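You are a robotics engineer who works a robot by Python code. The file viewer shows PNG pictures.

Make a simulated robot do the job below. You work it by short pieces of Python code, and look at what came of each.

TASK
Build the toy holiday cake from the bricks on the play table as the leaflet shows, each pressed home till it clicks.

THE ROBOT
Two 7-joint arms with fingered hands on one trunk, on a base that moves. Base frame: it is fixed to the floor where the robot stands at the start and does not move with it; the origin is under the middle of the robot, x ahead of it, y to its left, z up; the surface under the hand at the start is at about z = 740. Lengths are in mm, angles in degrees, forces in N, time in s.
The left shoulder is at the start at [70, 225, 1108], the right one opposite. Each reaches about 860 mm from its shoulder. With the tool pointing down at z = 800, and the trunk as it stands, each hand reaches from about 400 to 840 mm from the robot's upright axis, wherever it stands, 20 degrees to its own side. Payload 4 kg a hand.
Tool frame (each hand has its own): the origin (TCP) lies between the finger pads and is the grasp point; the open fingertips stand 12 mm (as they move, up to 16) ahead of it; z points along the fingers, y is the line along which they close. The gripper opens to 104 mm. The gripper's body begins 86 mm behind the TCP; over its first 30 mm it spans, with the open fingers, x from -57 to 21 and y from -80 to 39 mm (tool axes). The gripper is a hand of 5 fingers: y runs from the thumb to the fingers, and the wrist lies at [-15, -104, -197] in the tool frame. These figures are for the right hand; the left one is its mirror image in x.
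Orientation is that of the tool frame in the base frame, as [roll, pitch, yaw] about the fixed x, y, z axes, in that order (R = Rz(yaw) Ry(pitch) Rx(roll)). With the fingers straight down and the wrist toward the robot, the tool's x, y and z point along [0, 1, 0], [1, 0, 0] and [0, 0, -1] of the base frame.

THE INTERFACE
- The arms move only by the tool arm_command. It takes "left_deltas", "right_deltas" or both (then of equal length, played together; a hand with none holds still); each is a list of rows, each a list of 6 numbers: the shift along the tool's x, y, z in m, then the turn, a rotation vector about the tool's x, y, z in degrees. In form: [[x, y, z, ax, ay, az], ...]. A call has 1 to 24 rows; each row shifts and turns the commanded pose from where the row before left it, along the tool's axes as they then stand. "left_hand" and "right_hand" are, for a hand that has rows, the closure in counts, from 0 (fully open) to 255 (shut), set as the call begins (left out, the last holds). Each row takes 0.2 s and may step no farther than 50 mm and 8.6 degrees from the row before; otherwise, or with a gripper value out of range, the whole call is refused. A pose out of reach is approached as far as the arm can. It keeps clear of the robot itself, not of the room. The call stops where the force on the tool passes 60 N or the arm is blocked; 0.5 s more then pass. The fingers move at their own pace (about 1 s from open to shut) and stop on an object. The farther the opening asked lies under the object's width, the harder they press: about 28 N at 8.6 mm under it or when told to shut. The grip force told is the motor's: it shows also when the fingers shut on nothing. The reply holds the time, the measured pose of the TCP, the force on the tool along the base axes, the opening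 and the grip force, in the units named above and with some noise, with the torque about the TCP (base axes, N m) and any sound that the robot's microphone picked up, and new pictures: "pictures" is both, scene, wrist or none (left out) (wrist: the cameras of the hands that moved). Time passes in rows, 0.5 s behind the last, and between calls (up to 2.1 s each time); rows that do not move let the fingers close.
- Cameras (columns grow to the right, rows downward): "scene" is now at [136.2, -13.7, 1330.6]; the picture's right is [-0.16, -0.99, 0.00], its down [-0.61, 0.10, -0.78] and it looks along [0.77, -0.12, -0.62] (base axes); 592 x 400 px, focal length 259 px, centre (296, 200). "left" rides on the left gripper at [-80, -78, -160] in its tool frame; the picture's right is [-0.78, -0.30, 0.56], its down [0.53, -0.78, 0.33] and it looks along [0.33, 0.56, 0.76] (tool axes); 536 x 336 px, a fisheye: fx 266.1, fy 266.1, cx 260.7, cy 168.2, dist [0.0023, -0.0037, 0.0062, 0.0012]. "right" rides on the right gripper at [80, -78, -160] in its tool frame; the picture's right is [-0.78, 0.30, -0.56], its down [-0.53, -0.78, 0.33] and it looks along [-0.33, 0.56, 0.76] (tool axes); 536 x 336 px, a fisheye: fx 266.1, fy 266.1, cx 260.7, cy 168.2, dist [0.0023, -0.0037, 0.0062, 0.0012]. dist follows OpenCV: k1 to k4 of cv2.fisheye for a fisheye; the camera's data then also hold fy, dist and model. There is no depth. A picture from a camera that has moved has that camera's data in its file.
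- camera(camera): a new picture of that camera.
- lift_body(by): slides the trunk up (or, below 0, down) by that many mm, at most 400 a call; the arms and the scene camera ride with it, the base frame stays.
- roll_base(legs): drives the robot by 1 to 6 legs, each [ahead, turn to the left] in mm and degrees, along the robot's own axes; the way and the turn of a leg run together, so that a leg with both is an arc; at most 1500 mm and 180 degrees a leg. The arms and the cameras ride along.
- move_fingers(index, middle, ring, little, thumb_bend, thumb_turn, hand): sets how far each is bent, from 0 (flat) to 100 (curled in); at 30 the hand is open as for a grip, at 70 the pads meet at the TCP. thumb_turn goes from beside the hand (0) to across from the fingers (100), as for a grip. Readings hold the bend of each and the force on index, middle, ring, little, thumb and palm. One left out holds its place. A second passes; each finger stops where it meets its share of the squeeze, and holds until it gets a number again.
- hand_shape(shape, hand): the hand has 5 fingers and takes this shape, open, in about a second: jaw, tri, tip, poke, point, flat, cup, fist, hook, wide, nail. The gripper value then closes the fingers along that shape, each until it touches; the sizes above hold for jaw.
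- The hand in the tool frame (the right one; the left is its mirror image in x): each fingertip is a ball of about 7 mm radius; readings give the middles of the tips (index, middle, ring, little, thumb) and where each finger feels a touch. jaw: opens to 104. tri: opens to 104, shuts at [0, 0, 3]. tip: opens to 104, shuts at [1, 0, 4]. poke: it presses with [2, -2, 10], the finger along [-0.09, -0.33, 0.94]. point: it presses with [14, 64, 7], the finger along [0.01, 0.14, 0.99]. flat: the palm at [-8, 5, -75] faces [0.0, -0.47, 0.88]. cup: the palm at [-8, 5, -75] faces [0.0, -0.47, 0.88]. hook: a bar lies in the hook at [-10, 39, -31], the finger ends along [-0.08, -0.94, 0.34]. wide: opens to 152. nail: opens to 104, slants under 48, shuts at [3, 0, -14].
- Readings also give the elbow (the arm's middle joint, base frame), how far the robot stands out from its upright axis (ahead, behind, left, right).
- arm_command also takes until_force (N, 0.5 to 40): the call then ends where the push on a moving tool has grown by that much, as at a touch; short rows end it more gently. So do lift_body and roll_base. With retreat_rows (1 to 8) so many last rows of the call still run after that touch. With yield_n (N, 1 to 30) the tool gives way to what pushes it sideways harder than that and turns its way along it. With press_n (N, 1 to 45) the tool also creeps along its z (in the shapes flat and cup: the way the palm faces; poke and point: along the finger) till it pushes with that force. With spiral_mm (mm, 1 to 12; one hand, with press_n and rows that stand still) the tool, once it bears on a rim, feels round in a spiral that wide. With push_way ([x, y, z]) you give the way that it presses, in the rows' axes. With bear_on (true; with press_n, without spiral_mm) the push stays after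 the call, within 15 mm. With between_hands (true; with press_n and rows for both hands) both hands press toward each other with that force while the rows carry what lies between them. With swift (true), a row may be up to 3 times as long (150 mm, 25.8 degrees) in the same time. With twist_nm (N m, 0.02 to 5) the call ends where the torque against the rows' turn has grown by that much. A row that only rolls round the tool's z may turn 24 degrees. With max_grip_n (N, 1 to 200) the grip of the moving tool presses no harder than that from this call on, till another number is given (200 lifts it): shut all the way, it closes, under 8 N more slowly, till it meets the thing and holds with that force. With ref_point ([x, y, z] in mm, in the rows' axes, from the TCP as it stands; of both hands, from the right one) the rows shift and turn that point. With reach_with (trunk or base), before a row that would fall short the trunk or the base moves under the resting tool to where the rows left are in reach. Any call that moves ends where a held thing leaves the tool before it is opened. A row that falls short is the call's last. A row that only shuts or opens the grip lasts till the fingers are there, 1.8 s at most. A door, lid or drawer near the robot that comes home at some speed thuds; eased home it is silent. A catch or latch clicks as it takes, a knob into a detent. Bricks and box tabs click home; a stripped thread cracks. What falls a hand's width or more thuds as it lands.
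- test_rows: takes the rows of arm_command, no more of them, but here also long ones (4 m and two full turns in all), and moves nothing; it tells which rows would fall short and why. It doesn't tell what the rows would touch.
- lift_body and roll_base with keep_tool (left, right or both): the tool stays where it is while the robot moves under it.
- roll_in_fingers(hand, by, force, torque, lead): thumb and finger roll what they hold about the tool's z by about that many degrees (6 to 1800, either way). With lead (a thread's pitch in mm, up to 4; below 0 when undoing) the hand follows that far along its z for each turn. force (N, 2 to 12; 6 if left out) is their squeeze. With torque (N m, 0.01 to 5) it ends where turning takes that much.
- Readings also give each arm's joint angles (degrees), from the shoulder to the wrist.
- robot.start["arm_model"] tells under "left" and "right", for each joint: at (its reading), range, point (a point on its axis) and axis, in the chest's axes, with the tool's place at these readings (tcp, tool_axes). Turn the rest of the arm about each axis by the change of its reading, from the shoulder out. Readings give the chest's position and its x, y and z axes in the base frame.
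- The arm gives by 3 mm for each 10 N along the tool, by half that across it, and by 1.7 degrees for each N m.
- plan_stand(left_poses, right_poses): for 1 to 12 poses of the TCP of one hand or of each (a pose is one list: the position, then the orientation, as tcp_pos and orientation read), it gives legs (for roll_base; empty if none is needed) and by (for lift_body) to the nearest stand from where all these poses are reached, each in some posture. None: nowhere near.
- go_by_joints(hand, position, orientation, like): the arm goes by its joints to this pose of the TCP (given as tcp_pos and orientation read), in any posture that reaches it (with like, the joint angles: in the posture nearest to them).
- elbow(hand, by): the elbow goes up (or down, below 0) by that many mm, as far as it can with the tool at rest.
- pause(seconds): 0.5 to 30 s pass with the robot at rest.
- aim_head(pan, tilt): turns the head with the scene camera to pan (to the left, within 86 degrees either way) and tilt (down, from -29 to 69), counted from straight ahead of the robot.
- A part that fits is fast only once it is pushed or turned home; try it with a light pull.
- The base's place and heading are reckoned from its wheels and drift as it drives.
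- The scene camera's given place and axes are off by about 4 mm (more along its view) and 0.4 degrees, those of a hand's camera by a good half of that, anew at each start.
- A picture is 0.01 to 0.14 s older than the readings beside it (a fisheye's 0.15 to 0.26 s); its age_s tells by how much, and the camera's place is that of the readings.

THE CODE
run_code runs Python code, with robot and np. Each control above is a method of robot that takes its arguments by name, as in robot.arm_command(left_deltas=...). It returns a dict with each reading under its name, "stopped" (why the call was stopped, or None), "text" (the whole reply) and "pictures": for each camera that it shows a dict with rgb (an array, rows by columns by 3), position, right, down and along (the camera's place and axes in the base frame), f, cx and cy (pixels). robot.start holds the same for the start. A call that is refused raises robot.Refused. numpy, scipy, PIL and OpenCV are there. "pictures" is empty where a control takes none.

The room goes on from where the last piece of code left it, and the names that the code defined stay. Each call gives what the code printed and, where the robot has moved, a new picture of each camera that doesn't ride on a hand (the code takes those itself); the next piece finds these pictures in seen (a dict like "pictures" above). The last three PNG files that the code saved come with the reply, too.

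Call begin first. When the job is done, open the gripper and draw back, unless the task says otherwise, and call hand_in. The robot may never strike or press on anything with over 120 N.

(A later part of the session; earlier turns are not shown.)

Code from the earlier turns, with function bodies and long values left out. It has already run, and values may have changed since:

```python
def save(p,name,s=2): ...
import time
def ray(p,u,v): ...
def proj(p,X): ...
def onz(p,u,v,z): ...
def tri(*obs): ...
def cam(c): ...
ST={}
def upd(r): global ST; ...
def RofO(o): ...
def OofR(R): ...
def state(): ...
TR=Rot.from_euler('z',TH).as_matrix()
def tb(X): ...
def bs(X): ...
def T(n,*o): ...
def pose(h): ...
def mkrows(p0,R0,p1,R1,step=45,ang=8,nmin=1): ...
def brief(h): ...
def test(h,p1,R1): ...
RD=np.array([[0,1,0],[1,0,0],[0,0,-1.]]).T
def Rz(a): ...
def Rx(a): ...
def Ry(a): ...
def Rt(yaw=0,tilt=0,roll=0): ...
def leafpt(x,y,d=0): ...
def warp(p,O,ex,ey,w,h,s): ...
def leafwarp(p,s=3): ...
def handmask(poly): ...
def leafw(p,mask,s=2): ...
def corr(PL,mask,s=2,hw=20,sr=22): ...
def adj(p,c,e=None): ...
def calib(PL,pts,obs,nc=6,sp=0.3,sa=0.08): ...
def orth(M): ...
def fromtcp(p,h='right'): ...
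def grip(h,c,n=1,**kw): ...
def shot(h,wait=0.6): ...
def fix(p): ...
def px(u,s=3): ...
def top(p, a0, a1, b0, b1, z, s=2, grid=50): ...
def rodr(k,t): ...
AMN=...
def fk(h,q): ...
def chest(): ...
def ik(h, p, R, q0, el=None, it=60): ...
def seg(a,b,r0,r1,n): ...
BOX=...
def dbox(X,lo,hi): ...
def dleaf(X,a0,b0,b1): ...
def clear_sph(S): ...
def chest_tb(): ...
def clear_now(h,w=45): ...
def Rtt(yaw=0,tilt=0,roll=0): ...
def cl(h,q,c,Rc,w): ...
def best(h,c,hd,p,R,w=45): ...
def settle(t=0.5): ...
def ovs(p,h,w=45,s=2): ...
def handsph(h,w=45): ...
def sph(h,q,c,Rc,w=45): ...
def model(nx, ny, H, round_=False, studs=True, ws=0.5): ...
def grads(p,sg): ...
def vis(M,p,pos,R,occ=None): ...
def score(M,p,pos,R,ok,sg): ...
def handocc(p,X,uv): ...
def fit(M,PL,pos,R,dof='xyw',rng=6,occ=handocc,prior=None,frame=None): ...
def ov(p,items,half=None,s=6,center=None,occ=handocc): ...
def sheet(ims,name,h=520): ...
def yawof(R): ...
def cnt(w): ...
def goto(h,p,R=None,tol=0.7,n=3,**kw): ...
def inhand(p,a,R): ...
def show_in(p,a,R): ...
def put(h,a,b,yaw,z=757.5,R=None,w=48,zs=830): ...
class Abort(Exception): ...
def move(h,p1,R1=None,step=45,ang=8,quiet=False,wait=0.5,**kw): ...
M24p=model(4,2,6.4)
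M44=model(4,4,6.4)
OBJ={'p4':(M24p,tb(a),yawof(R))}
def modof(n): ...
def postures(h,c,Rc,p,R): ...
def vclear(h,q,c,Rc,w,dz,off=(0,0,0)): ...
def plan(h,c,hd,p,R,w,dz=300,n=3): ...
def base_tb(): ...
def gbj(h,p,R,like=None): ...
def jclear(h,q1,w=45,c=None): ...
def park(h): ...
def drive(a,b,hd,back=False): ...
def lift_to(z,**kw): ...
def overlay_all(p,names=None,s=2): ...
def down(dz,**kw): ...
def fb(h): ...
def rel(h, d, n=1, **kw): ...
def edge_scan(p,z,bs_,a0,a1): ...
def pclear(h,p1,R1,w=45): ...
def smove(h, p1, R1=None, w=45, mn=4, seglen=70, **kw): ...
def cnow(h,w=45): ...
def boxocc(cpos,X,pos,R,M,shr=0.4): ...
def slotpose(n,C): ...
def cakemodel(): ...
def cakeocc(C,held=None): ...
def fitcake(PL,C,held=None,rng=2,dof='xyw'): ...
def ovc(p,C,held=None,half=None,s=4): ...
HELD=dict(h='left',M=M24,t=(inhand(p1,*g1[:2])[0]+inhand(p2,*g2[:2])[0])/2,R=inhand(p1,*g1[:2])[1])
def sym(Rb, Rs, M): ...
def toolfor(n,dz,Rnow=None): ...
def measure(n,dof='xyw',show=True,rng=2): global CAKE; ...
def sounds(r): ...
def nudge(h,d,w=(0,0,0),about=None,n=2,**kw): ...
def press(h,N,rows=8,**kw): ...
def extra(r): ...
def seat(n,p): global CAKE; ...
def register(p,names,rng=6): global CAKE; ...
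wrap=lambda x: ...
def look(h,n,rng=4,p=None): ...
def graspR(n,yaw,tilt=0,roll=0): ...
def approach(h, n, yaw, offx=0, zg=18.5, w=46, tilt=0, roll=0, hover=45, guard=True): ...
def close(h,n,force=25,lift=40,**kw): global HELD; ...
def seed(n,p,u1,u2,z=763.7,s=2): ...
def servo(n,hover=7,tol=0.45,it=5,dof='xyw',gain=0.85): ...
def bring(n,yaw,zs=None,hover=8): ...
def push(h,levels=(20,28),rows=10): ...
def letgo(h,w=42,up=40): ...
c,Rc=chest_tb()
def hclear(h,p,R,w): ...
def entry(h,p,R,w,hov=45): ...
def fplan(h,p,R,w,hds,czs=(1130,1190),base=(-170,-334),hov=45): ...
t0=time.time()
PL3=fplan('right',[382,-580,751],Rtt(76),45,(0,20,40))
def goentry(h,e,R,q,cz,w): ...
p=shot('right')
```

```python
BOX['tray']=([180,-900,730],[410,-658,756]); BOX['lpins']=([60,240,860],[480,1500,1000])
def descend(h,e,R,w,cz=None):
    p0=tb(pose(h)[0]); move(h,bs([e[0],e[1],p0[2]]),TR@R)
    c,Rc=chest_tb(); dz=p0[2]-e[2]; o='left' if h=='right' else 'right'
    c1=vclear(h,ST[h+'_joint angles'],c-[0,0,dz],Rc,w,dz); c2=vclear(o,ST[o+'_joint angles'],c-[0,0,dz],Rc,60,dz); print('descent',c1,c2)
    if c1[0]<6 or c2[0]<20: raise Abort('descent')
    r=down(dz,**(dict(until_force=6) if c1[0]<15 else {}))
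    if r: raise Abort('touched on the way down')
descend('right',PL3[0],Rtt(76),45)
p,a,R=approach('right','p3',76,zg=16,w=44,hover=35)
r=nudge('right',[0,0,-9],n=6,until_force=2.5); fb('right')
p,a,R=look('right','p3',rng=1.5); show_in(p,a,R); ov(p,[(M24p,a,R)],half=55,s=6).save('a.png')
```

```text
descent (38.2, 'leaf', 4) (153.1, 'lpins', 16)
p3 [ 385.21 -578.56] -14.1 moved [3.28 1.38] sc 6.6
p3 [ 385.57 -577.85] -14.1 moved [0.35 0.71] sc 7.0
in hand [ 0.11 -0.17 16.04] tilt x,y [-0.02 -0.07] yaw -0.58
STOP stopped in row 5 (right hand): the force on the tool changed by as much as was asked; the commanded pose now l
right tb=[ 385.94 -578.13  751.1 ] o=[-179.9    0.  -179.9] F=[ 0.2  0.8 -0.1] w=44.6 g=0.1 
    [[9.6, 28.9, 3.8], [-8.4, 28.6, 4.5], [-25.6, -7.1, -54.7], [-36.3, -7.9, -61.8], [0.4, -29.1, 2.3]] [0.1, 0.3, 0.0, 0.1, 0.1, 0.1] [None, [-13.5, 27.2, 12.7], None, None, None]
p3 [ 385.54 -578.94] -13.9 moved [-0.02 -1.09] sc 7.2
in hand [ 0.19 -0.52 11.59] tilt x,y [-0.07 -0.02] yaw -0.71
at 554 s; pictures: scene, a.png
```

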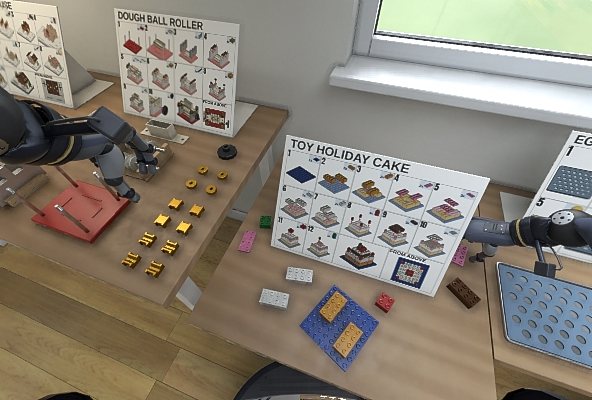

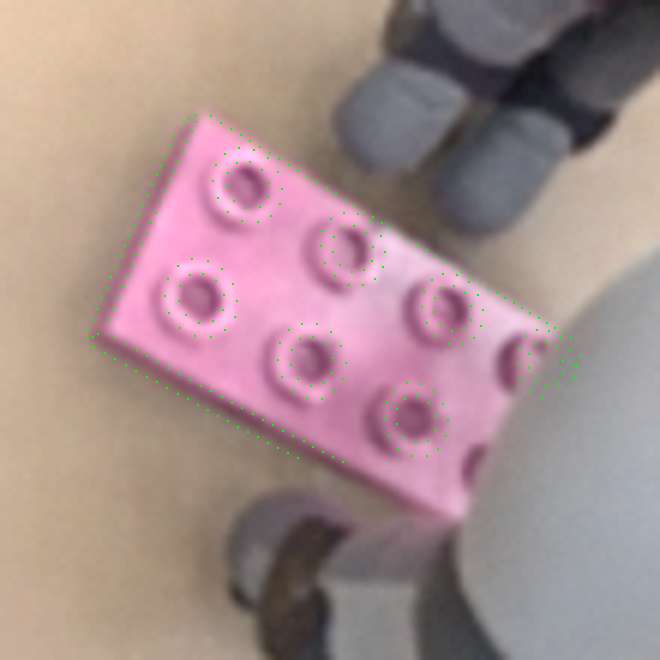

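```python
h='right'
r=upd(robot.arm_command(right_deltas=[[0]*6]*6,right_hand=255,max_grip_n=6,press_n=2)); fb(h)
p1,a,R=look(h,'p3',rng=2); t,Rh=inhand(p1,a,R); show_in(p1,a,R)
nudge(h,[0,0,15],n=6); fb(h); ims=[ov(p1,[(M24p,a,R)],half=50,s=5)]
for k in range(2):
    settle(1+6*k); p2=shot(h); b=fit(M24p,[p2],p2['pt']+p2['Rt']@t,p2['Rt']@Rh,'xyuvw',rng=1.5); show_in(p2,*b[:2]); fb(h); ims.append(ov(p2,[(M24p,*b[:2])],half=50,s=5))
sheet(ims,'a.png',500)
```

```text
right tb=[ 384.7  -578.12  752.9 ] o=[-179.8    0.  -179.9] F=[0.  0.  2.4] w=25.9 g=5.1 
    [[7.8, 17.4, 5.1], [-9.1, 18.0, 3.7], [-25.4, -6.1, -62.6], [-36.4, -6.9, -68.8], [-0.7, -22.2, 3.2]] [1.5, 1.9, 0.0, 0.0, 3.5, 0.0] [[7.9, 13.9, 7.3], [-8.9, 14.3, 7.2], None, None, [0.4, -17.7, 6.9]]
p3 [ 384.24 -580.69] -15.6 moved [-1.3  -1.76] sc 6.7
in hand [ 0.44 -3.16 13.24] tilt x,y [ 0.  -0.1] yaw 1.03
STOP stopped in row 6 (right hand): the held thing left the tool; the commanded pose is now the measured one
right tb=[ 387.06 -578.22  761.1 ] o=[-179.9    0.  -179.9] F=[-0.1  0.1 -0.1] w=9.0 g=0.1 
    [[9.1, 11.0, 4.7], [-8.1, 9.4, 3.9], [-25.3, -6.7, -56.4], [-36.6, -8.4, -61.8], [0.0, -12.5, 3.1]] [0.0, 0.1, 0.1, 0.0, 0.1, 0.0] None
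in hand [ 0.53 -9.38 12.86] tilt x,y [15.35 22.72] yaw 0.05
right tb=[ 386.86 -578.17  760.9 ] o=[-179.9    0.  -179.9] F=[-1.5 -0.3  0.2] w=0.0 g=6.0 
    [[8.7, 3.0, 4.7], [-9.7, 3.6, 3.4], [-24.1, -6.9, -63.1], [-36.2, -7.8, -68.8], [0.0, -4.1, 1.6]] [0.1, 0.1, 0.1, 0.0, 0.1, 0.2] None
in hand [ 0.42 -3.26 13.08] tilt x,y [14.92 -9.57] yaw 2.2
right tb=[ 386.86 -578.17  760.9 ] o=[-179.9    0.  -179.9] F=[-0.1 -0.6 -0.5] w=0.0 g=6.0 
    [[8.7, 3.0, 4.7], [-9.7, 3.6, 3.4], [-24.8, -3.9, -66.0], [-36.9, -5.2, -70.8], [0.0, -4.1, 1.6]] [0.0, 0.0, 0.0, 0.1, 0.0, 0.0] None
at 567 s; pictures: scene, a.png
```

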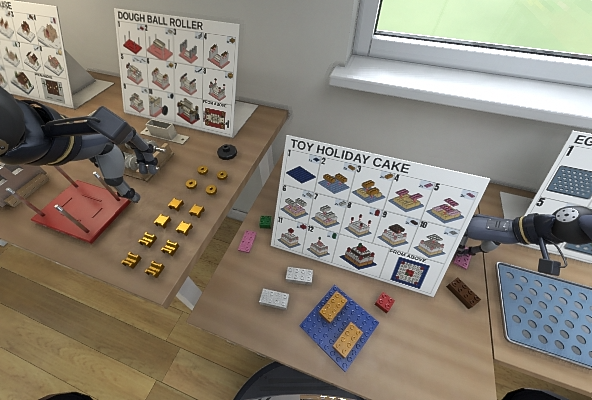

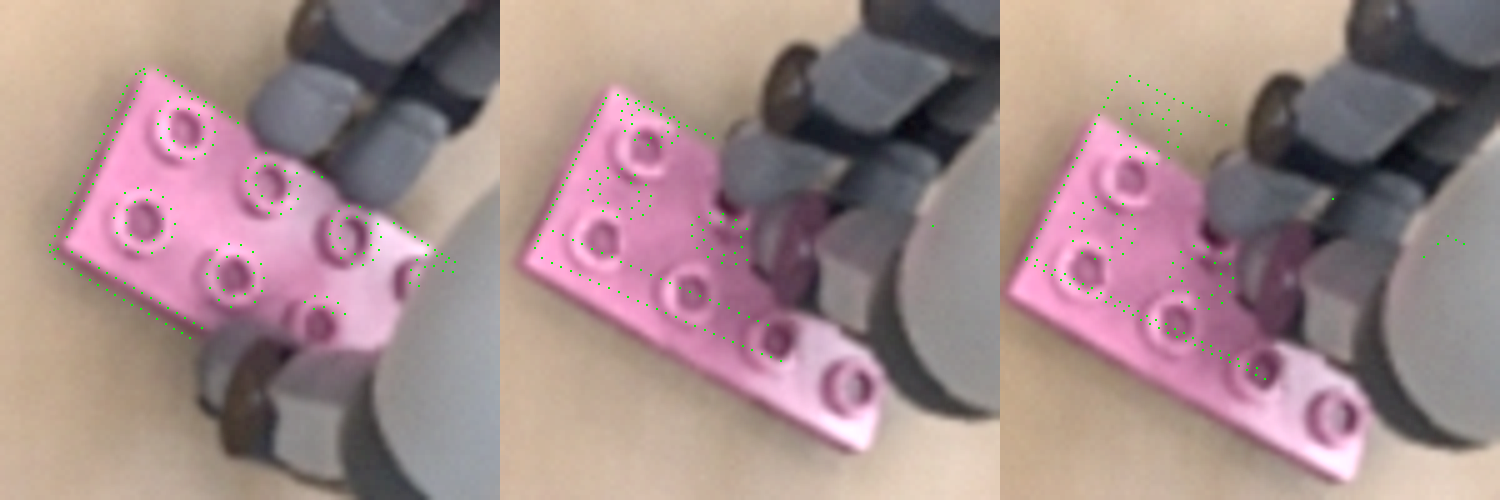

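```python
def up(h,dz,n=None,**kw):
    z0=pose(h)[0][2]
    for i in range(3):
        d=z0+dz-pose(h)[0][2]
        if d<3: break
        r=nudge(h,[0,0,d],n=n or int(d/7)+1,**kw)
        if not r['stopped']: break
    settle()
up(h,20); upd(robot.hand_shape(shape='nail',hand=h)); grip(h,cnt(42),3); fb(h)
p,a,R=look(h,'p3',rng=4)
Rg=graspR('p3',76); tipx=np.mean(np.array(ST[h+'_fingertips'])[[0,4]],0); print(tipx)
goto(h,a+[0,0,4+8]-Rg@tipx,Rg,tol=1.0,step=8,until_force=4); fb(h)
p,a,R=look(h,'p3',rng=2); show_in(p,a,R); im1=ov(p,[(M24p,a,R)],half=60,s=5)
r=press(h,3,12); fb(h)
p,a,R=look(h,'p3',rng=2); show_in(p,a,R); sheet([im1,ov(p,[(M24p,a,R)],half=60,s=5)],'a.png',600)
```

```text
right tb=[ 386.88 -578.9   782.4 ] o=[-179.9    0.  -179.9] F=[-0.5 -0.1  0.2] w=42.5 g=0.0 
    [[1.4, 27.8, -13.9], [-8.5, -3.3, -46.9], [-25.3, -6.9, -55.6], [-36.0, -8.1, -61.9], [1.0, -29.2, -14.7]] [0.1, 0.0, 0.0, 0.0, 0.0, 0.0] None
p3 [ 382.56 -589.55] -16.4 moved [-1.68 -8.85] sc 7.3
[  1.2  -0.7 -14.3]
right tb=[ 385.41 -589.16  736.3 ] o=[179.9  -0.2 178.6] F=[-0.4  0.4  0.3] w=42.5 g=0.0 
    [[1.4, 27.8, -13.9], [-8.5, -3.3, -46.9], [-25.3, -6.9, -55.6], [-36.0, -8.1, -61.9], [1.0, -29.2, -14.7]] [0.0, 0.1, 0.0, 0.0, 0.1, 0.1] None
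p3 [ 381.64 -590.3 ] -16.5 moved [-0.92 -0.75] sc 6.3
in hand [ 2.96 -2.44 -3.65] tilt x,y [0.22 0.13] yaw 0.43
right tb=[ 384.45 -588.91  733.7 ] o=[179.7  -0.1 178.6] F=[-0.5 -0.2  2. ] w=42.2 g=0.0 
    [[1.4, 27.8, -13.9], [-8.5, -3.3, -46.9], [-25.3, -6.9, -55.6], [-36.0, -8.1, -61.9], [2.1, -28.6, -14.6]] [2.8, 0.0, 0.1, 0.1, 0.1, 0.0] [[5.4, 25.2, -6.1], None, None, None, None]
p3 [ 381.62 -589.72] -16.3 moved [-0.02  0.57] sc 6.7
in hand [ 2.59 -1.69 -6.7 ] tilt x,y [0.22 0.31] yaw 0.0
at 582 s; pictures: scene, a.png
```

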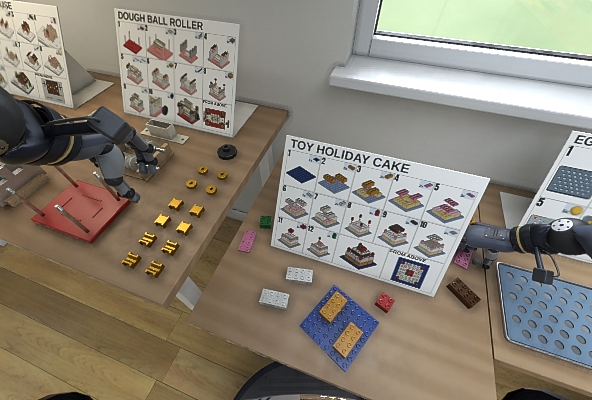

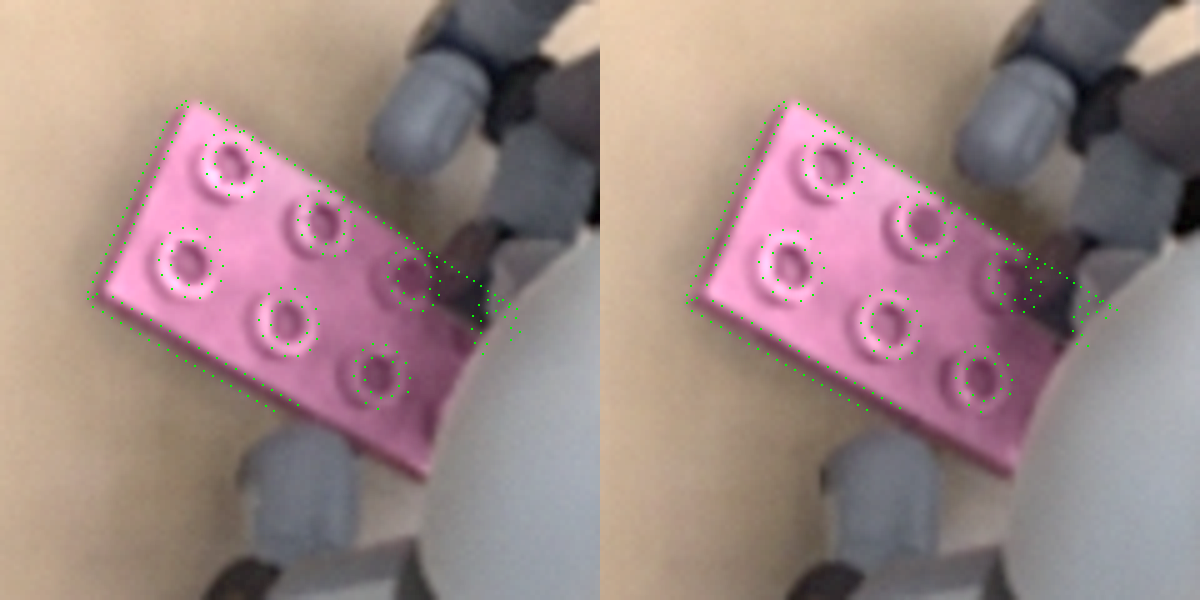

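```python
r=upd(robot.arm_command(right_deltas=[[0]*6]*6,right_hand=255,max_grip_n=5,press_n=3)); fb(h)
p1,a,R=look(h,'p3',rng=2); t,Rh=inhand(p1,a,R); show_in(p1,a,R)
nudge(h,[0,0,16],n=2); fb(h); ims=[ov(p1,[(M24p,a,R)],half=50,s=5)]
for k in range(2):
    settle(1+6*k); p2=shot(h); b=fit(M24p,[p2],p2['pt']+p2['Rt']@t,p2['Rt']@Rh,'xyuvw',rng=1.5); show_in(p2,*b[:2]); fb(h); ims.append(ov(p2,[(M24p,*b[:2])],half=50,s=5))
sheet(ims,'a.png',500)
```

```text
right tb=[ 384.85 -589.32  733.4 ] o=[179.8  -0.2 178.6] F=[ 0.1 -0.4  2.5] w=26.8 g=5.1 
    [[2.4, 20.2, -14.0], [-8.8, -2.7, -57.3], [-25.0, -5.2, -64.7], [-35.9, -5.7, -68.9], [1.6, -22.0, -15.4]] [6.4, 0.0, 0.0, 0.1, 6.3, 0.0] [[1.3, 15.1, -9.9], None, None, None, [0.0, -16.8, -10.3]]
p3 [ 381.69 -590.5 ] -15.9 moved [ 0.07 -0.78] sc 6.7
in hand [ 2.79 -2.14 -7.12] tilt x,y [0.2  0.18] yaw -0.32
right tb=[ 385.   -587.19  747.5 ] o=[179.9  -0.2 178.6] F=[-0.3 -0.2  0.6] w=26.2 g=4.9 
    [[2.4, 20.2, -14.0], [-8.8, -2.7, -57.3], [-25.0, -5.2, -64.7], [-35.9, -5.7, -68.9], [1.6, -22.0, -15.4]] [5.0, 0.1, 0.0, 0.1, 5.1, 0.1] [[0.2, 14.7, -10.1], None, None, None, [0.0, -17.5, -10.1]]
in hand [ 1.6  -2.5  -7.17] tilt x,y [9.4  0.74] yaw 1.73
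right tb=[ 385.22 -587.15  747.5 ] o=[179.9  -0.2 178.6] F=[ 0.  -0.4  0.7] w=26.2 g=5.0 
    [[2.4, 20.2, -14.0], [-8.8, -2.7, -57.3], [-25.0, -5.2, -64.7], [-35.9, -5.7, -68.9], [1.6, -22.0, -15.4]] [5.0, 0.1, 0.0, 0.1, 4.9, 0.0] [[-0.3, 14.5, -10.7], None, None, None, [0.1, -16.2, -9.9]]
in hand [ 1.48 -2.37 -7.17] tilt x,y [9.94 0.3 ] yaw 1.81
right tb=[ 385.29 -587.27  747.5 ] o=[179.9  -0.2 178.6] F=[ 0.4 -0.2 -0.2] w=26.2 g=4.4 
    [[2.4, 20.2, -14.0], [-8.8, -2.7, -57.3], [-25.0, -5.2, -64.7], [-35.9, -5.7, -68.9], [1.6, -22.0, -15.4]] [5.0, 0.0, 0.1, 0.1, 5.1, 0.0] [[0.2, 15.4, -9.7], None, None, None, [0.0, -17.3, -10.4]]
at 595 s; pictures: scene, a.png
```

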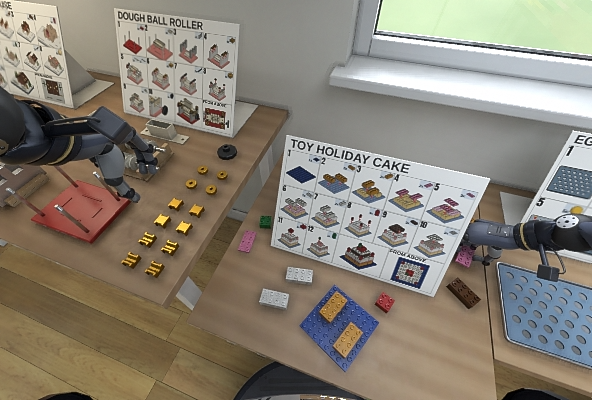

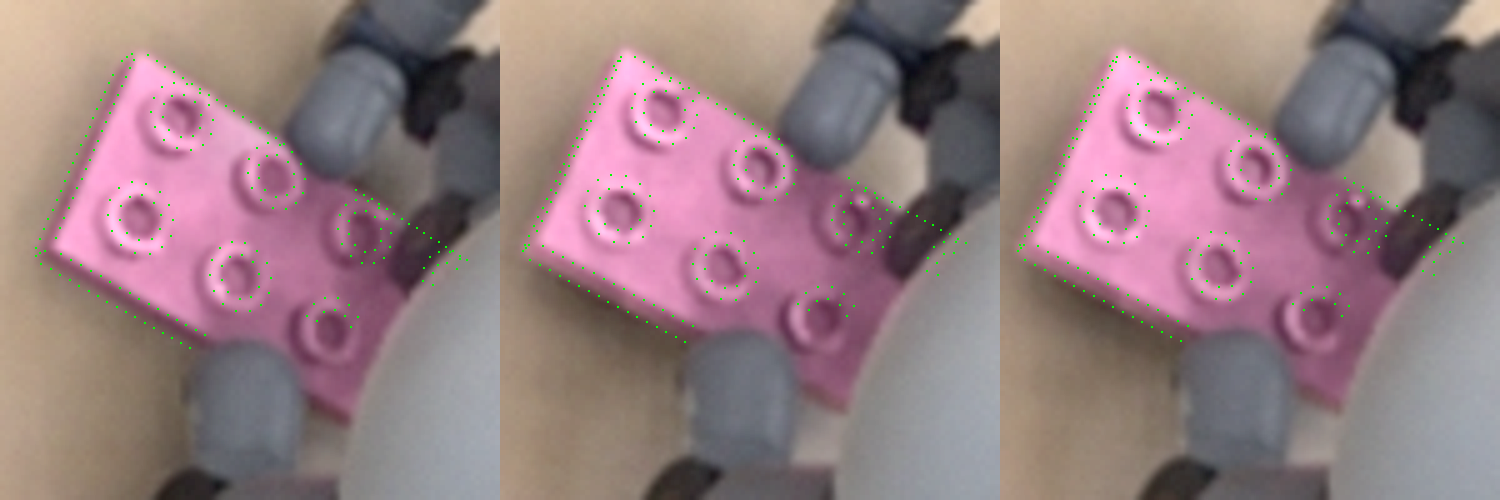

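```python
nudge(h,[0,0,45],n=6); settle()
smove(h,bs([385,-615,810]),Rt(76),step=15,w=40)
smove(h,bs([250,-615,810]),Rt(76),step=15,w=40); fb(h); print(brief(h))
r=upd(robot.lift_body(by=180,keep_tool='right')); settle(); print(r['stopped'],brief(h))
for tg,yw in (([60,-590,760],76),([60,-590,760],90),([140,-590,760],90),([60,-500,760],90)):
    print(tg,yw,test(h,bs(tg),Rt(yw))['text'].split('\n')[0][:200])
```

```text
right tb=[ 250.68 -614.97  810.1 ] o=[ 180.    -0.3 -179.2] F=[-0.2 -0.8  0.1] w=26.2 g=5.0 
    [[2.4, 20.2, -14.0], [-8.8, -2.7, -57.3], [-25.0, -5.2, -64.7], [-35.9, -5.7, -68.9], [1.6, -22.0, -15.4]] [5.0, 0.0, 0.1, 0.1, 4.9, 0.0] [[0.2, 14.9, -10.1], None, None, None, [-0.3, -16.5, -8.9]]
right tb=[ 250.68 -614.97  810.1 ] o=[ 180.    -0.3 -179.2] F=[-0.2 -0.8  0.1] w=26.2 g=5.0 el=[  31.9  -833.73 1209.  ] q=[ 56.  104.9 -96.8 115.3 130.2 -31.9 -81.9] stop=None
None right tb=[ 250.78 -614.59  810.6 ] o=[ 180.    -0.3 -179.2] F=[-0.1  0.1  0.8] w=26.2 g=4.6 el=[ 112.72 -803.33 1277.  ] q=[  20.3   79.5  -81.5   89.6  163.4  -21.  -122.4] stop=None
[60, -590, 760] 76 every row is in reach
[60, -590, 760] 90 every row is in reach
[140, -590, 760] 90 every row is in reach
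[60, -500, 760] 90 every row is in reach
at 609 s; pictures: scene
```

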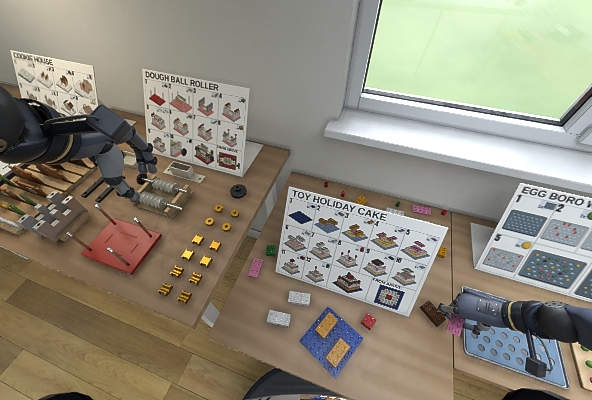

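```python
def setdown(a,b,yaw,tilt=0,roll=0,w=None,zs=None,N=2.5):
    h=HELD['h']; M=HELD['M']; n=HELD['n']; R=Rt(yaw,tilt,roll); pt=bs([a,b,740])-R@HELD['t']
    zs=pt[2]+55 if zs is None else zs
    smove(h,np.r_[pt[:2],zs],R,step=20,seglen=120,w=35)
    move(h,pt+[0,0,10],R,step=12)
    r=nudge(h,[0,0,-16],n=10,until_force=N)
    if not r['stopped']: raise Abort('no touch')
    settle(); print('down at',tb(pose(h)[0]),'expected z',pt[2].round(1),ST[h+'_wrist_force'])
    wd=w or (M['ny']*16+12); grip(h,cnt(wd),3)
    Rb=pose(h)[1]@HELD['R']; OBJ[n]=(M,np.array([a,b,740.]),yawof(Rb))
    nudge(h,[0,0,50],n=8); p,a_,R_=look(h,n,rng=4); return ov(p,[(M,a_,R_)])
HELD=dict(h=h,M=M24p,t=t,R=Rh,n='p3')
im=setdown(55,-575,90); im.save('a.png'); print(brief(h))
```

```text
STOP stopped in row 6 (right hand): the force on the tool changed by as much as was asked; the commanded pose now l
down at [  59.47 -571.4   734.  ] expected z 732.9 [0.4, -0.3, 0.5]
p3 [  58. -574.] 0.2 moved [3. 1.] sc 7.0
right tb=[  60.38 -572.67  785.7 ] o=[-179.9   -0.1 -165.1] F=[0.2 0.3 0.6] w=43.6 g=0.1 el=[  33.1  -822.88 1252.4 ] q=[ -33.7   72.8  -42.4  105.8  138.6   -8.6 -125.7] stop=None
at 622 s; pictures: scene, a.png
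```

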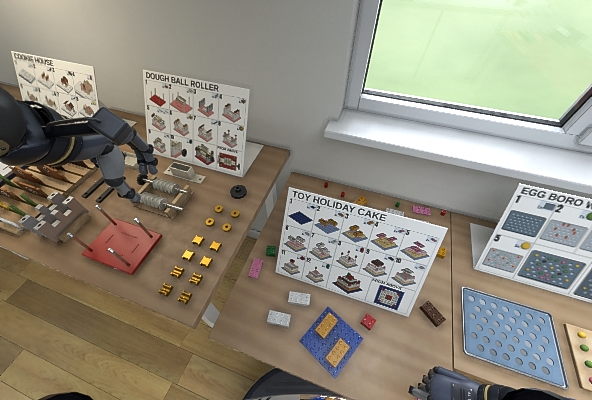

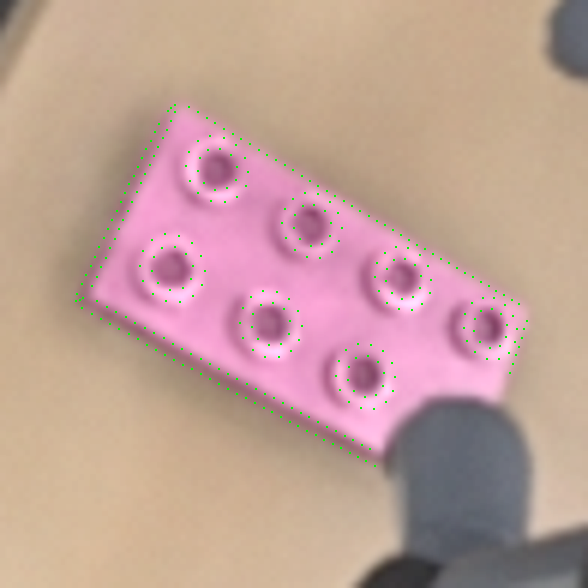

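```python
upd(robot.hand_shape(shape='tri',hand=h)); grip(h,cnt(76),2)
smove(h,bs([250,-612,815]),Rt(80),w=76,step=25)
r=upd(robot.lift_body(by=1160-ST['chest position'][2],keep_tool='right')); settle(); print(r['stopped'],brief(h))
print(smove(h,bs([440,-607,815]),Rt(83),w=76,step=25)); print(brief(h))
p,a,R=approach(h,'o2',83,zg=16,w=76)
ims=close(h,'o2',force=18); sheet(ims,'a.png',400); print(brief(h))
```

```text
None right tb=[ 251.01 -612.16  816.4 ] o=[-179.8    0.2 -175.6] F=[-0.1 -0.6  0.3] w=75.6 g=0.0 el=[  87.78 -805.34 1263.6 ] q=[   3.   111.1  -54.3  116.4  163.8  -25.8 -110.4] stop=None
(57.4, 'leaf', 5, np.float64(0.0))
right tb=[ 438.   -609.75  814.3 ] o=[-179.9   -0.1 -172.1] F=[ 0.2 -0.2  0.6] w=75.6 g=0.1 el=[ 142.45 -780.76 1053.3 ] q=[ 23.9  70.2 -27.9  75.6 109.1 -71.2 -75.9] stop=None
o2 [ 494.6  -584.83] 83.4 moved [-0.43 -1.49] sc 6.1
o2 [ 495.07 -583.69] 83.4 moved [0.47 1.13] sc 6.0
o2 [ 495.05 -583.3 ] 83.3 moved [-0.01  0.39] sc 5.9
in hand [-0.14  0.25 15.93] tilt x,y [ 0.06 -0.4 ] yaw 0.32
right tb=[ 494.99 -583.82  755.9 ] o=[-179.6   -0.1 -171.6] F=[0.6 0.3 0.6] w=56.1 g=18.4 
    [[9.3, 36.5, 3.5], [-9.0, 37.6, 4.1], [-25.0, -7.3, -62.8], [-36.3, -7.2, -67.4], [0.3, -35.8, 2.5]] [8.0, 9.0, 0.0, 0.1, 17.2, 0.1] [[9.7, 33.7, 3.4], [-9.4, 31.7, 3.7], None, None, [0.5, -30.5, 3.5]]
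o2 [ 495.36 -583.88] 82.8 moved [ 0.31 -0.58] sc 5.7
in hand [-0.53 -0.18 15.87] tilt x,y [ 0.06 -0.4 ] yaw 0.82
in hand [-1.12 -0.73 15.88] tilt x,y [-0.    0.63] yaw -0.08
w 55.2 g 18.5 sc 6.106534486018763
right tb=[ 494.06 -584.61  796.3 ] o=[-179.6   -0.1 -171.6] F=[ 0.1 -0.5 -0.2] w=55.2 g=18.5 el=[ 186.84 -721.83 1022.  ] q=[ 38.5  56.9 -31.4  59.2  98.2 -78.  -79. ] stop=None
at 649 s; pictures: scene, a.png
```

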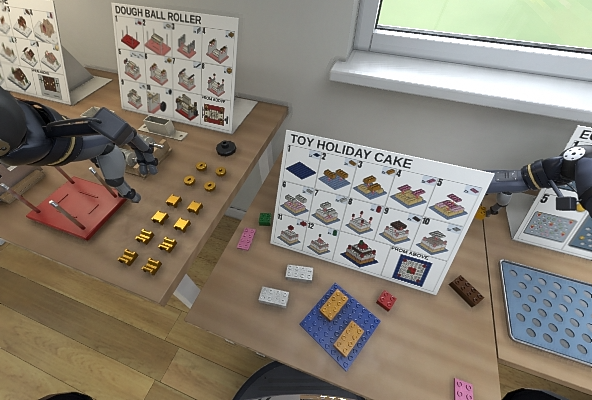

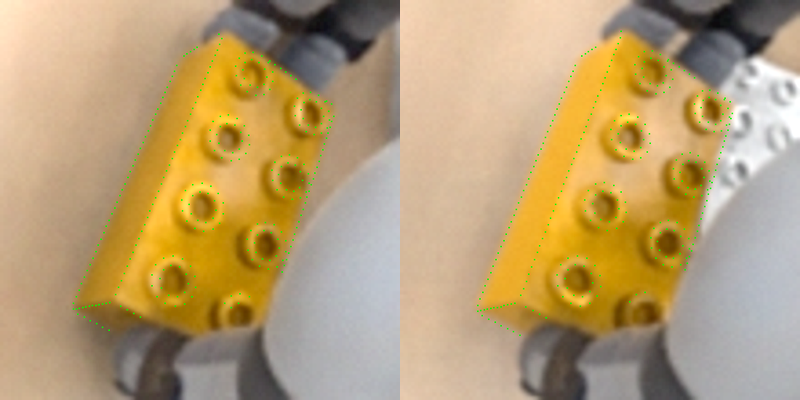

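```python
def trunk_keep(h,z):
    r=upd(robot.lift_body(by=float(z-ST['chest position'][2]),keep_tool=h)); settle()
    if r['stopped']: print('trunk',r['stopped'])
smove(h,bs([470,-607,815]),Rt(83),w=66,step=20)
smove(h,bs([270,-612,815]),Rt(83),w=66,step=20)
trunk_keep(h,1330); print(brief(h))
im=setdown(165,-565,90,w=76); 
upd(robot.hand_shape(shape='nail',hand=h))
for w_ in (48,56,62,68,74):
    grip(h,cnt(w_),2); print(w_,ST[h+'_grip_width'],ST[h+'_fingertips'][0],ST[h+'_fingertips'][4])
PLw=fplan('right',[578,-533,745],Rtt(5),74,(20,40,60))
PLw2=fplan('right',[578,-533,745],Rtt(95),74,(20,40,60))
im.save('a.png')
```

```text
right tb=[ 271.08 -611.35  814.9 ] o=[-179.8   -0.2 -171.9] F=[ 0.  -0.1  0.5] w=55.5 g=18.5 el=[ 100.25 -811.   1251.5 ] q=[   6.5   80.1  -57.9   90.3  139.   -30.4 -104.5] stop=None
STOP stopped in row 9 (right hand): the force on the tool changed by as much as was asked; the commanded pose now l
down at [ 165.25 -562.05  754.1 ] expected z 755.9 [-1.1, 0.1, 1.5]
o2 [ 165.42 -564.39] 89.8 moved [0.42 0.61] sc 6.5
48 50.1 [1.0, 30.9, -10.5] [0.7, -31.0, -13.8]
56 55.3 [0.6, 35.6, -7.3] [-0.3, -36.4, -9.3]
62 62.1 [0.0, 37.4, -4.3] [0.6, -39.0, -3.8]
68 67.0 [0.6, 40.6, 0.9] [0.3, -42.3, 0.8]
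74 73.3 [0.2, 44.4, 4.2] [-0.5, -45.0, 3.2]
entry [ 548. -533.  790.] 16.7 hand at goal (57.0, 'wall', 8)
  hd 20 cz 1130 (16.6, 'leaf', 29) [  92   62 -119   86   56  -38   62] margin 27
  hd 20 cz 1190 (16.6, 'leaf', 29) [  84   58 -118   80   50  -32   69] margin 28
  hd 40 cz 1130 (16.6, 'leaf', 29) [ 41  96 -72  98  51 -34  66] margin 50
  hd 40 cz 1190 (16.6, 'leaf', 29) [ 44  90 -82  92  41 -29  75] margin 56
  hd 60 cz 1190 (13.6, 'leaf', 35) [  42  110 -108   93   -7  -14  140] margin 25
  hd 60 cz 1130 (12.2, 'leaf', 35) [  57  121 -107   99   45  -17   78] margin 28
entry [ 578. -533.  790.] -8.0 hand at goal (10.5, 'sill', 29)
  hd 60 cz 1130 (-8.0, 'sill', 29) [  8  95 -80  41  14  76  53] margin 30
  hd 40 cz 1130 (-8.0, 'sill', 29) [  55   73  -69   39  132  -78 -101] margin 28
at 676 s; pictures: scene, a.png
```

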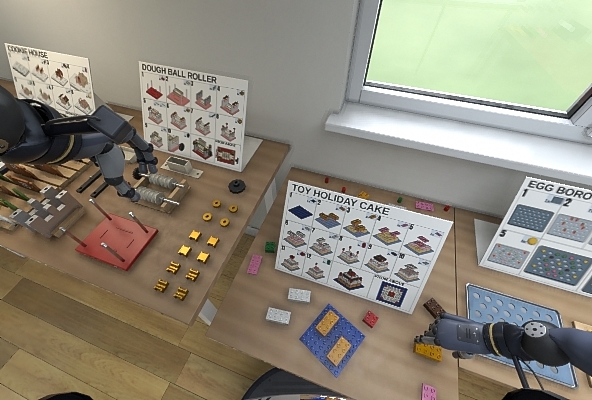

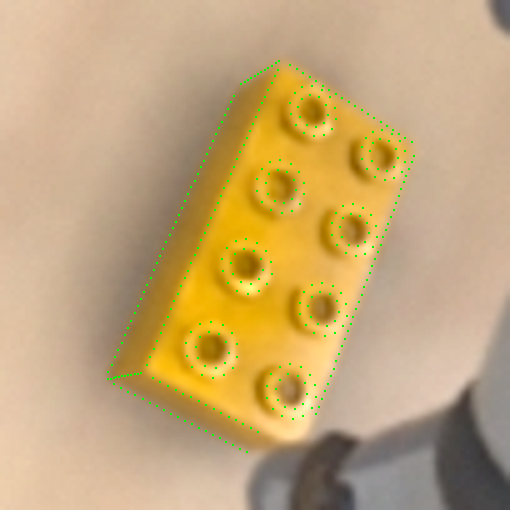

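```python
def rise(h,z=1440):
    c,Rc=chest_tb(); cc=vclear(h,ST[h+'_joint angles'],c,Rc,max(30,ST[h+'_grip_width']),z-c[2])
    if cc[0]<5: raise Abort(f'rise {cc}')
    r=lift_to(z,**(dict(until_force=8) if cc[0]<12 else {}))
    if r: raise Abort('touched on the way up')
rise(h); move(h,bs([220,-600,1080]),Rt(60))
goentry(h,PLw[0],Rtt(5),[84,58,-118,80,50,-32,69],1165,74)
p=shot(h); register(p,['p1','o1','w2','b1','w1','w44','p2','r3'],rng=4)
descend(h,PLw[0],Rtt(5),74)
p,a,R=approach(h,'w44',5,zg=20,w=72,hover=30); fb(h)
sheet([overlay_all(p),ov(p,[(M44,a,R)])],'a.png',600)
```

```text
entry [ 548. -533. 1066.] [  87.   61. -119.   83.   53.  -34.   65.] 0.0 (-5.7, 'leaf', 6)
Traceback (most recent call last):
  File "code86", line 8, in <module>
    goentry(h,PLw[0],Rtt(5),[84,58,-118,80,50,-32,69],1165,74)
    ~~~~~~~^^^^^^^^^^^^^^^^^^^^^^^^^^^^^^^^^^^^^^^^^^^^^^^^^^^
  File "code77", line 7, in goentry
    if er>1 or cc[0]<25: raise Abort('joint path')
                         ^^^^^^^^^^^^^^^^^^^^^^^^^
Abort: joint path
at 680 s; pictures: scene
```

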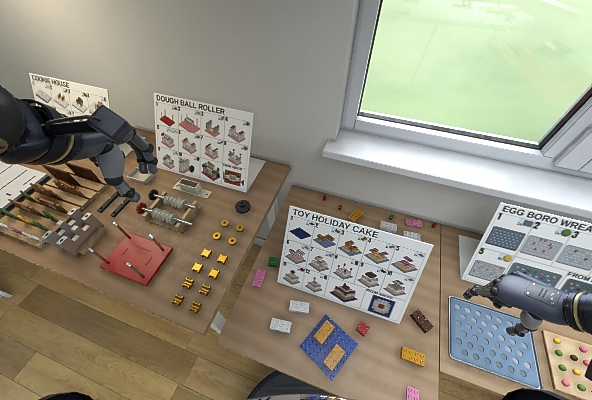

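```python
print(brief(h))
print(test(h,bs([450,-580,1120]),Rt(25))['text'].split('\n')[0])
smove(h,bs([450,-580,1120]),Rt(25),w=74,mn=25,seglen=120); print(brief(h))
smove(h,bs([548,-533,1066]),Rt(5),w=74,mn=25); print(brief(h))
p=shot(h); register(p,['p1','o1','w2','b1','w1','w44','p2','r3'],rng=4)
c,Rc=chest_tb(); print(vclear(h,ST[h+'_joint angles'],c-[0,0,276],Rc,74,276))
```

```text
right tb=[ 220.47 -598.94 1079.6 ] o=[-179.7    0.1  164.6] F=[ 0.5  0.5 -0.4] w=73.9 g=0.1 el=[  48.37 -822.25 1530.1 ] q=[ 23.9 110.4 -78.9 127.  156.3  -6.2 -94.9] stop=None
every row is in reach
right tb=[ 450.12 -579.85 1120.  ] o=[179.7   0.1 129.8] F=[ 0.1  0.  -1.1] w=73.9 g=0.1 el=[ 199.89 -714.31 1573.8 ] q=[-42.  126.6  -9.1 103.9 157.4   5.6 -35.4] stop=None
Traceback (most recent call last):
  File "code87", line 5, in <module>
    smove(h,bs([548,-533,1066]),Rt(5),w=74,mn=25); print(brief(h))
    ~~~~~^^^^^^^^^^^^^^^^^^^^^^^^^^^^^^^^^^^^^^^^
  File "code49", line 18, in smove
    move(h,pt,Rr,**kw)
    ~~~~^^^^^^^^^^^^^^
  File "code30", line 20, in move
    raise Abort(f"off {e:.1f} mm {ea:.1f} deg; {r['text'].splitlines()[-1]}; {brief(h)}")
Abort: off 18.5 mm 3.2 deg; head pan, tilt: [0.1, 52.1]; right tb=[ 533.16 -539.48 1074.9 ] o=[-179.9   -0.4  112.9] F=[ 0.1  0.6 -0.4] w=73.9 g=0.1 el=[ 278.93 -593.36 1539.7 ] q=[-64.7 147.2  -2.9  86.6 163.5  10.1  -5.4] stop=None
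at 687 s; pictures: scene
```

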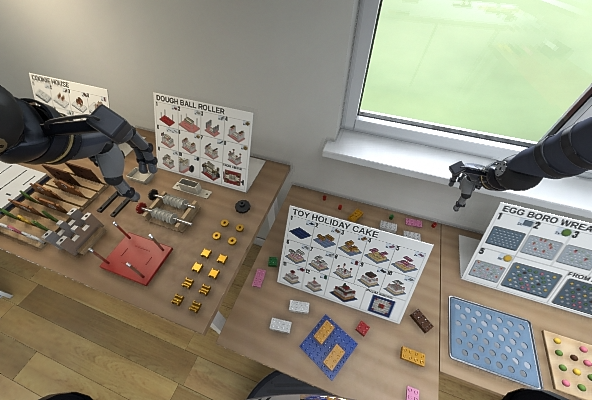

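```python
def park(h):
    c,Rc=chest(); sg=-1 if h=='right' else 1
    p=np.array([420,sg*260,-110.]); q,e=ik(h,p,RD,[50,42,-30,130,47,-105,50])
    cc=jclear(h,q); print('park path',cc)
    if cc[0]<40: raise Abort('park path')
    gbj(h,c+Rc@p,Rc@RD,q)
move(h,bs([400,-600,1180]),Rt(25)); print(brief(h))
park(h); print(brief(h))
goentry(h,PLw[0],Rtt(5),[84,58,-118,80,50,-32,69],1165,74)
p=shot(h); register(p,['p1','o1','w2','b1','w1','w44','p2','r3'],rng=4)
descend(h,PLw[0],Rtt(5),74)
p,a,R=approach(h,'w44',5,zg=20,w=72,hover=30); fb(h)
sheet([overlay_all(p),ov(p,[(M44,a,R)])],'a.png',600)
```

```text
right tb=[ 399.95 -605.82 1181.5 ] o=[-180.     0.2  129.7] F=[0.8 0.1 0.2] w=73.9 g=0.1 el=[ 139.06 -726.92 1626.2 ] q=[-18.1 129.7 -28.4 115.6 138.4   2.5 -18.2] stop=None
park path (174.7, 'leaf', 6)
right tb=[ 314.57 -424.78 1330.7 ] o=[180.   -0.1 124.9] F=[-0.2 -0.7 -0.7] w=73.9 g=0.0 el=[ 193.72 -748.67 1378.1 ] q=[  59.5   66.7  -33.1  138.2   69.2 -100.    57.4] stop=None
entry [ 548. -533. 1061.] [  87.   61. -119.   83.   53.  -34.   65.] 0.0 (55.1, 'sill', 6)
right tb=[ 548.32 -533.75 1061.5 ] o=[-180.     0.   109.8] F=[0.3 0.3 1. ] w=73.9 g=0.0 el=[ 234.06 -716.49 1423.  ] q=[  87.7   60.8 -120.7   82.3   53.2  -32.8   65.6] stop=None
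  p1 [0.19 3.07] 5.4;  o1 [1.34 3.38] 5.1;  w2 [0.5  3.92] 7.4;  b1 [1.91 3.  ] 4.2;  w1 [1.23 3.42] 6.7;  w44 [0.7  2.46] 6.7;  p2 [0.19 3.05] 5.1;  r3 [1.75 3.16] 6.7;
 reg dyaw -0.06 res [0.97 0.35 0.88 1.   0.39 0.73 0.65 0.66]
descent (14.2, 'leaf', 29) (153.3, 'lpins', 16)
w44 [ 576.04 -533.56] 5.2 moved [-1.51 -0.96] sc 7.7
w44 [ 576.98 -534.32] 5.1 moved [ 0.94 -0.76] sc 6.7
w44 [ 577.06 -533.19] 5.1 moved [0.07 1.13] sc 6.6
in hand [ 0.31 -0.21 18.98] tilt x,y [-0.09 -0.28] yaw 0.24
right tb=[ 576.89 -533.62  758.9 ] o=[-179.7    0.1  110.1] F=[ 0.   0.1 -1.3] w=72.6 g=0.1 
    [[-0.1, 41.9, 4.1], [-8.7, -4.0, -47.5], [-25.2, -7.0, -56.0], [-36.9, -9.6, -62.0], [0.7, -43.9, 3.0]] [0.1, 0.1, 0.1, 0.1, 0.0, 0.1] None
at 725 s; pictures: scene, a.png
```

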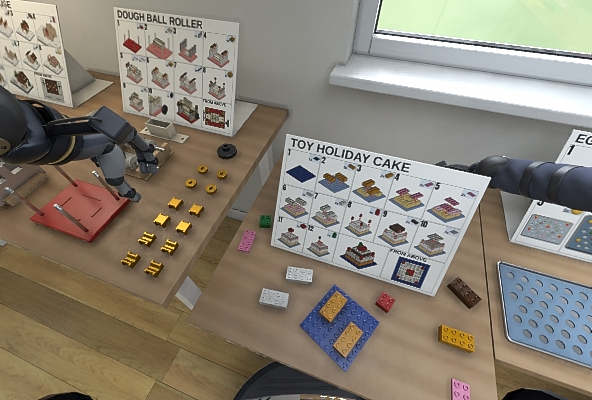

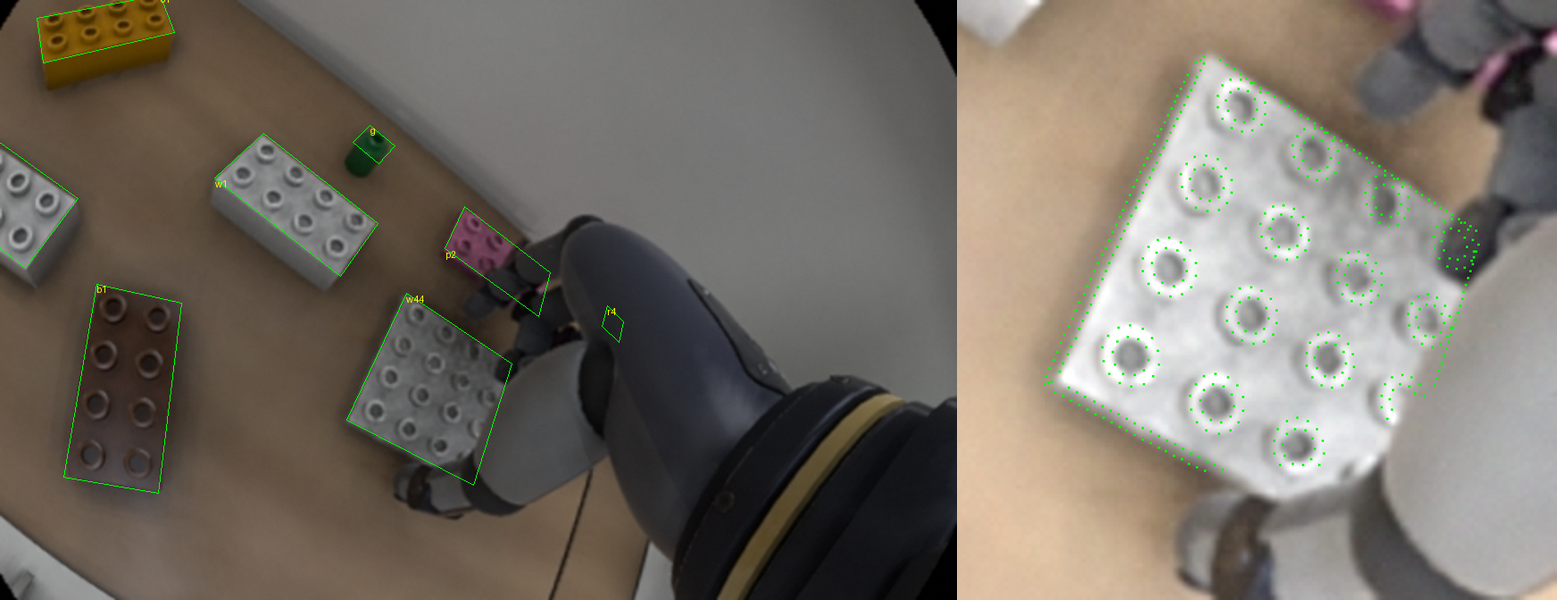

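```python
grip(h,cnt(68),2,max_grip_n=5); nudge(h,[0,0,-14],n=8,until_force=2.5); press(h,3,6); fb(h)
grip(h,cnt(64),2); press(h,4,8); fb(h)
grip(h,cnt(60),2); press(h,5,8); fb(h)
upd(robot.arm_command(right_deltas=[[0]*6]*8,right_hand=255,max_grip_n=5,press_n=4)); fb(h)
p1,a,R=look(h,'w44',rng=2); t,Rh=inhand(p1,a,R); show_in(p1,a,R)
ov(p1,[(M44,a,R)]).save('a.png')
```

```text
STOP stopped in row 8 (right hand): the force on the tool changed by as much as was asked; the commanded pose now l
right tb=[ 577.62 -533.6   748.  ] o=[-179.9    0.   110. ] F=[ 0.  -0.5  4.4] w=67.2 g=0.0 
    [[0.2, 40.7, 1.7], [-8.6, -3.8, -47.4], [-24.9, -6.7, -54.8], [-36.2, -7.4, -61.2], [0.3, -41.7, 0.4]] [2.9, 0.0, 0.1, 0.0, 0.9, 0.0] [[3.3, 42.9, 8.7], None, None, None, [-5.4, -44.0, 8.7]]
right tb=[ 577.38 -533.74  747.7 ] o=[180.    0.1 110. ] F=[-0.6 -0.6  5.1] w=64.0 g=0.1 
    [[-0.2, 38.2, -1.9], [-8.6, -3.8, -47.4], [-24.9, -6.7, -54.8], [-36.2, -7.4, -61.2], [-0.1, -40.3, -2.8]] [3.0, 0.1, 0.1, 0.1, 2.0, 0.1] [[2.9, 40.4, 6.5], None, None, None, [-3.2, -41.8, 7.5]]
right tb=[ 577.8  -532.92  745.  ] o=[-179.8   -0.1  109.9] F=[0.7 0.8 4.7] w=61.3 g=4.4 
    [[-0.8, 36.5, -4.2], [-8.9, -3.3, -56.7], [-25.5, -4.9, -64.5], [-37.3, -5.7, -70.1], [-0.2, -36.5, -5.3]] [4.4, 0.0, 0.0, 0.0, 4.8, 0.0] [[-0.3, 32.3, -1.5], None, None, None, [-1.2, -32.7, -0.3]]
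right tb=[ 577.58 -532.56  745.1 ] o=[-179.8    0.   109.9] F=[ 1.  -0.8  3.9] w=61.2 g=5.0 
    [[-0.8, 36.5, -4.2], [-8.9, -3.3, -56.7], [-25.5, -4.9, -64.5], [-37.3, -5.7, -70.1], [0.2, -36.0, -5.2]] [4.1, 0.0, 0.0, 0.0, 3.9, 0.1] [[-0.1, 32.6, 0.1], None, None, None, [0.2, -31.4, -1.6]]
w44 [ 576.19 -533.13] 5.5 moved [-0.86  0.06] sc 6.8
in hand [-0.22 -0.93  5.2 ] tilt x,y [ 0.02 -0.2 ] yaw -0.21
at 738 s; pictures: scene, a.png
```

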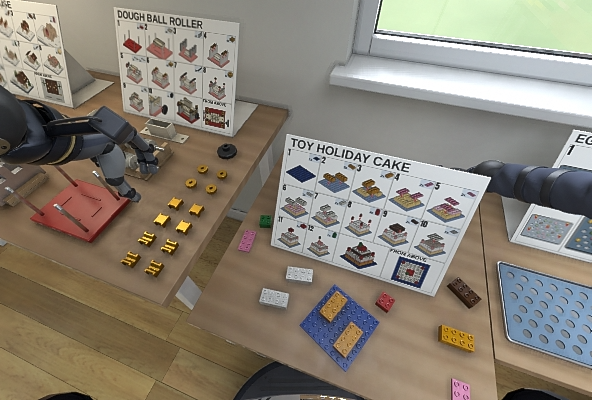

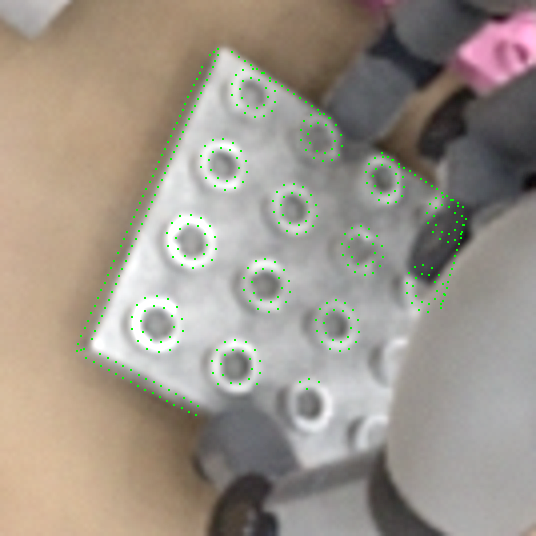

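```python
nudge(h,[0,0,14],n=2); fb(h); ims=[]
for k in range(2):
    settle(1+4*k); p2=shot(h); fb(h); ims.append(ov(p2,[(M44,p2['pt']+p2['Rt']@t,p2['Rt']@Rh)]))
sheet(ims,'a.png',450)
```

```text
STOP stopped in row 2 (right hand): the held thing left the tool; the commanded pose is now the measured one
right tb=[ 576.19 -535.5   756.4 ] o=[-179.7    0.   109.9] F=[ 0.2 -0.1 -0.1] w=46.6 g=0.0 
    [[1.9, 30.3, -13.0], [-8.2, -3.3, -48.2], [-25.2, -6.3, -55.1], [-35.9, -8.2, -62.7], [1.0, -30.6, -14.0]] [0.0, 0.1, 0.0, 0.1, 0.0, 0.1] None
right tb=[ 576.24 -535.31  756.3 ] o=[-179.7   -0.1  110. ] F=[ 0.   0.  -0.7] w=1.8 g=0.1 
    [[4.0, 4.4, -12.9], [-8.2, -3.3, -48.2], [-25.2, -6.3, -55.1], [-35.9, -8.2, -62.7], [2.0, -12.1, -15.0]] [0.0, 0.0, 0.0, 0.1, 0.0, 0.0] None
right tb=[ 576.34 -535.33  756.3 ] o=[-179.7   -0.1  110. ] F=[-0.6  0.8 -0.2] w=0.0 g=4.8 
    [[3.8, 3.8, -14.3], [-8.0, -2.0, -56.8], [-25.6, -4.9, -64.5], [-36.6, -6.0, -68.7], [1.9, -6.8, -14.7]] [0.0, 0.0, 0.0, 0.0, 0.1, 0.0] None
at 746 s; pictures: scene, a.png
```

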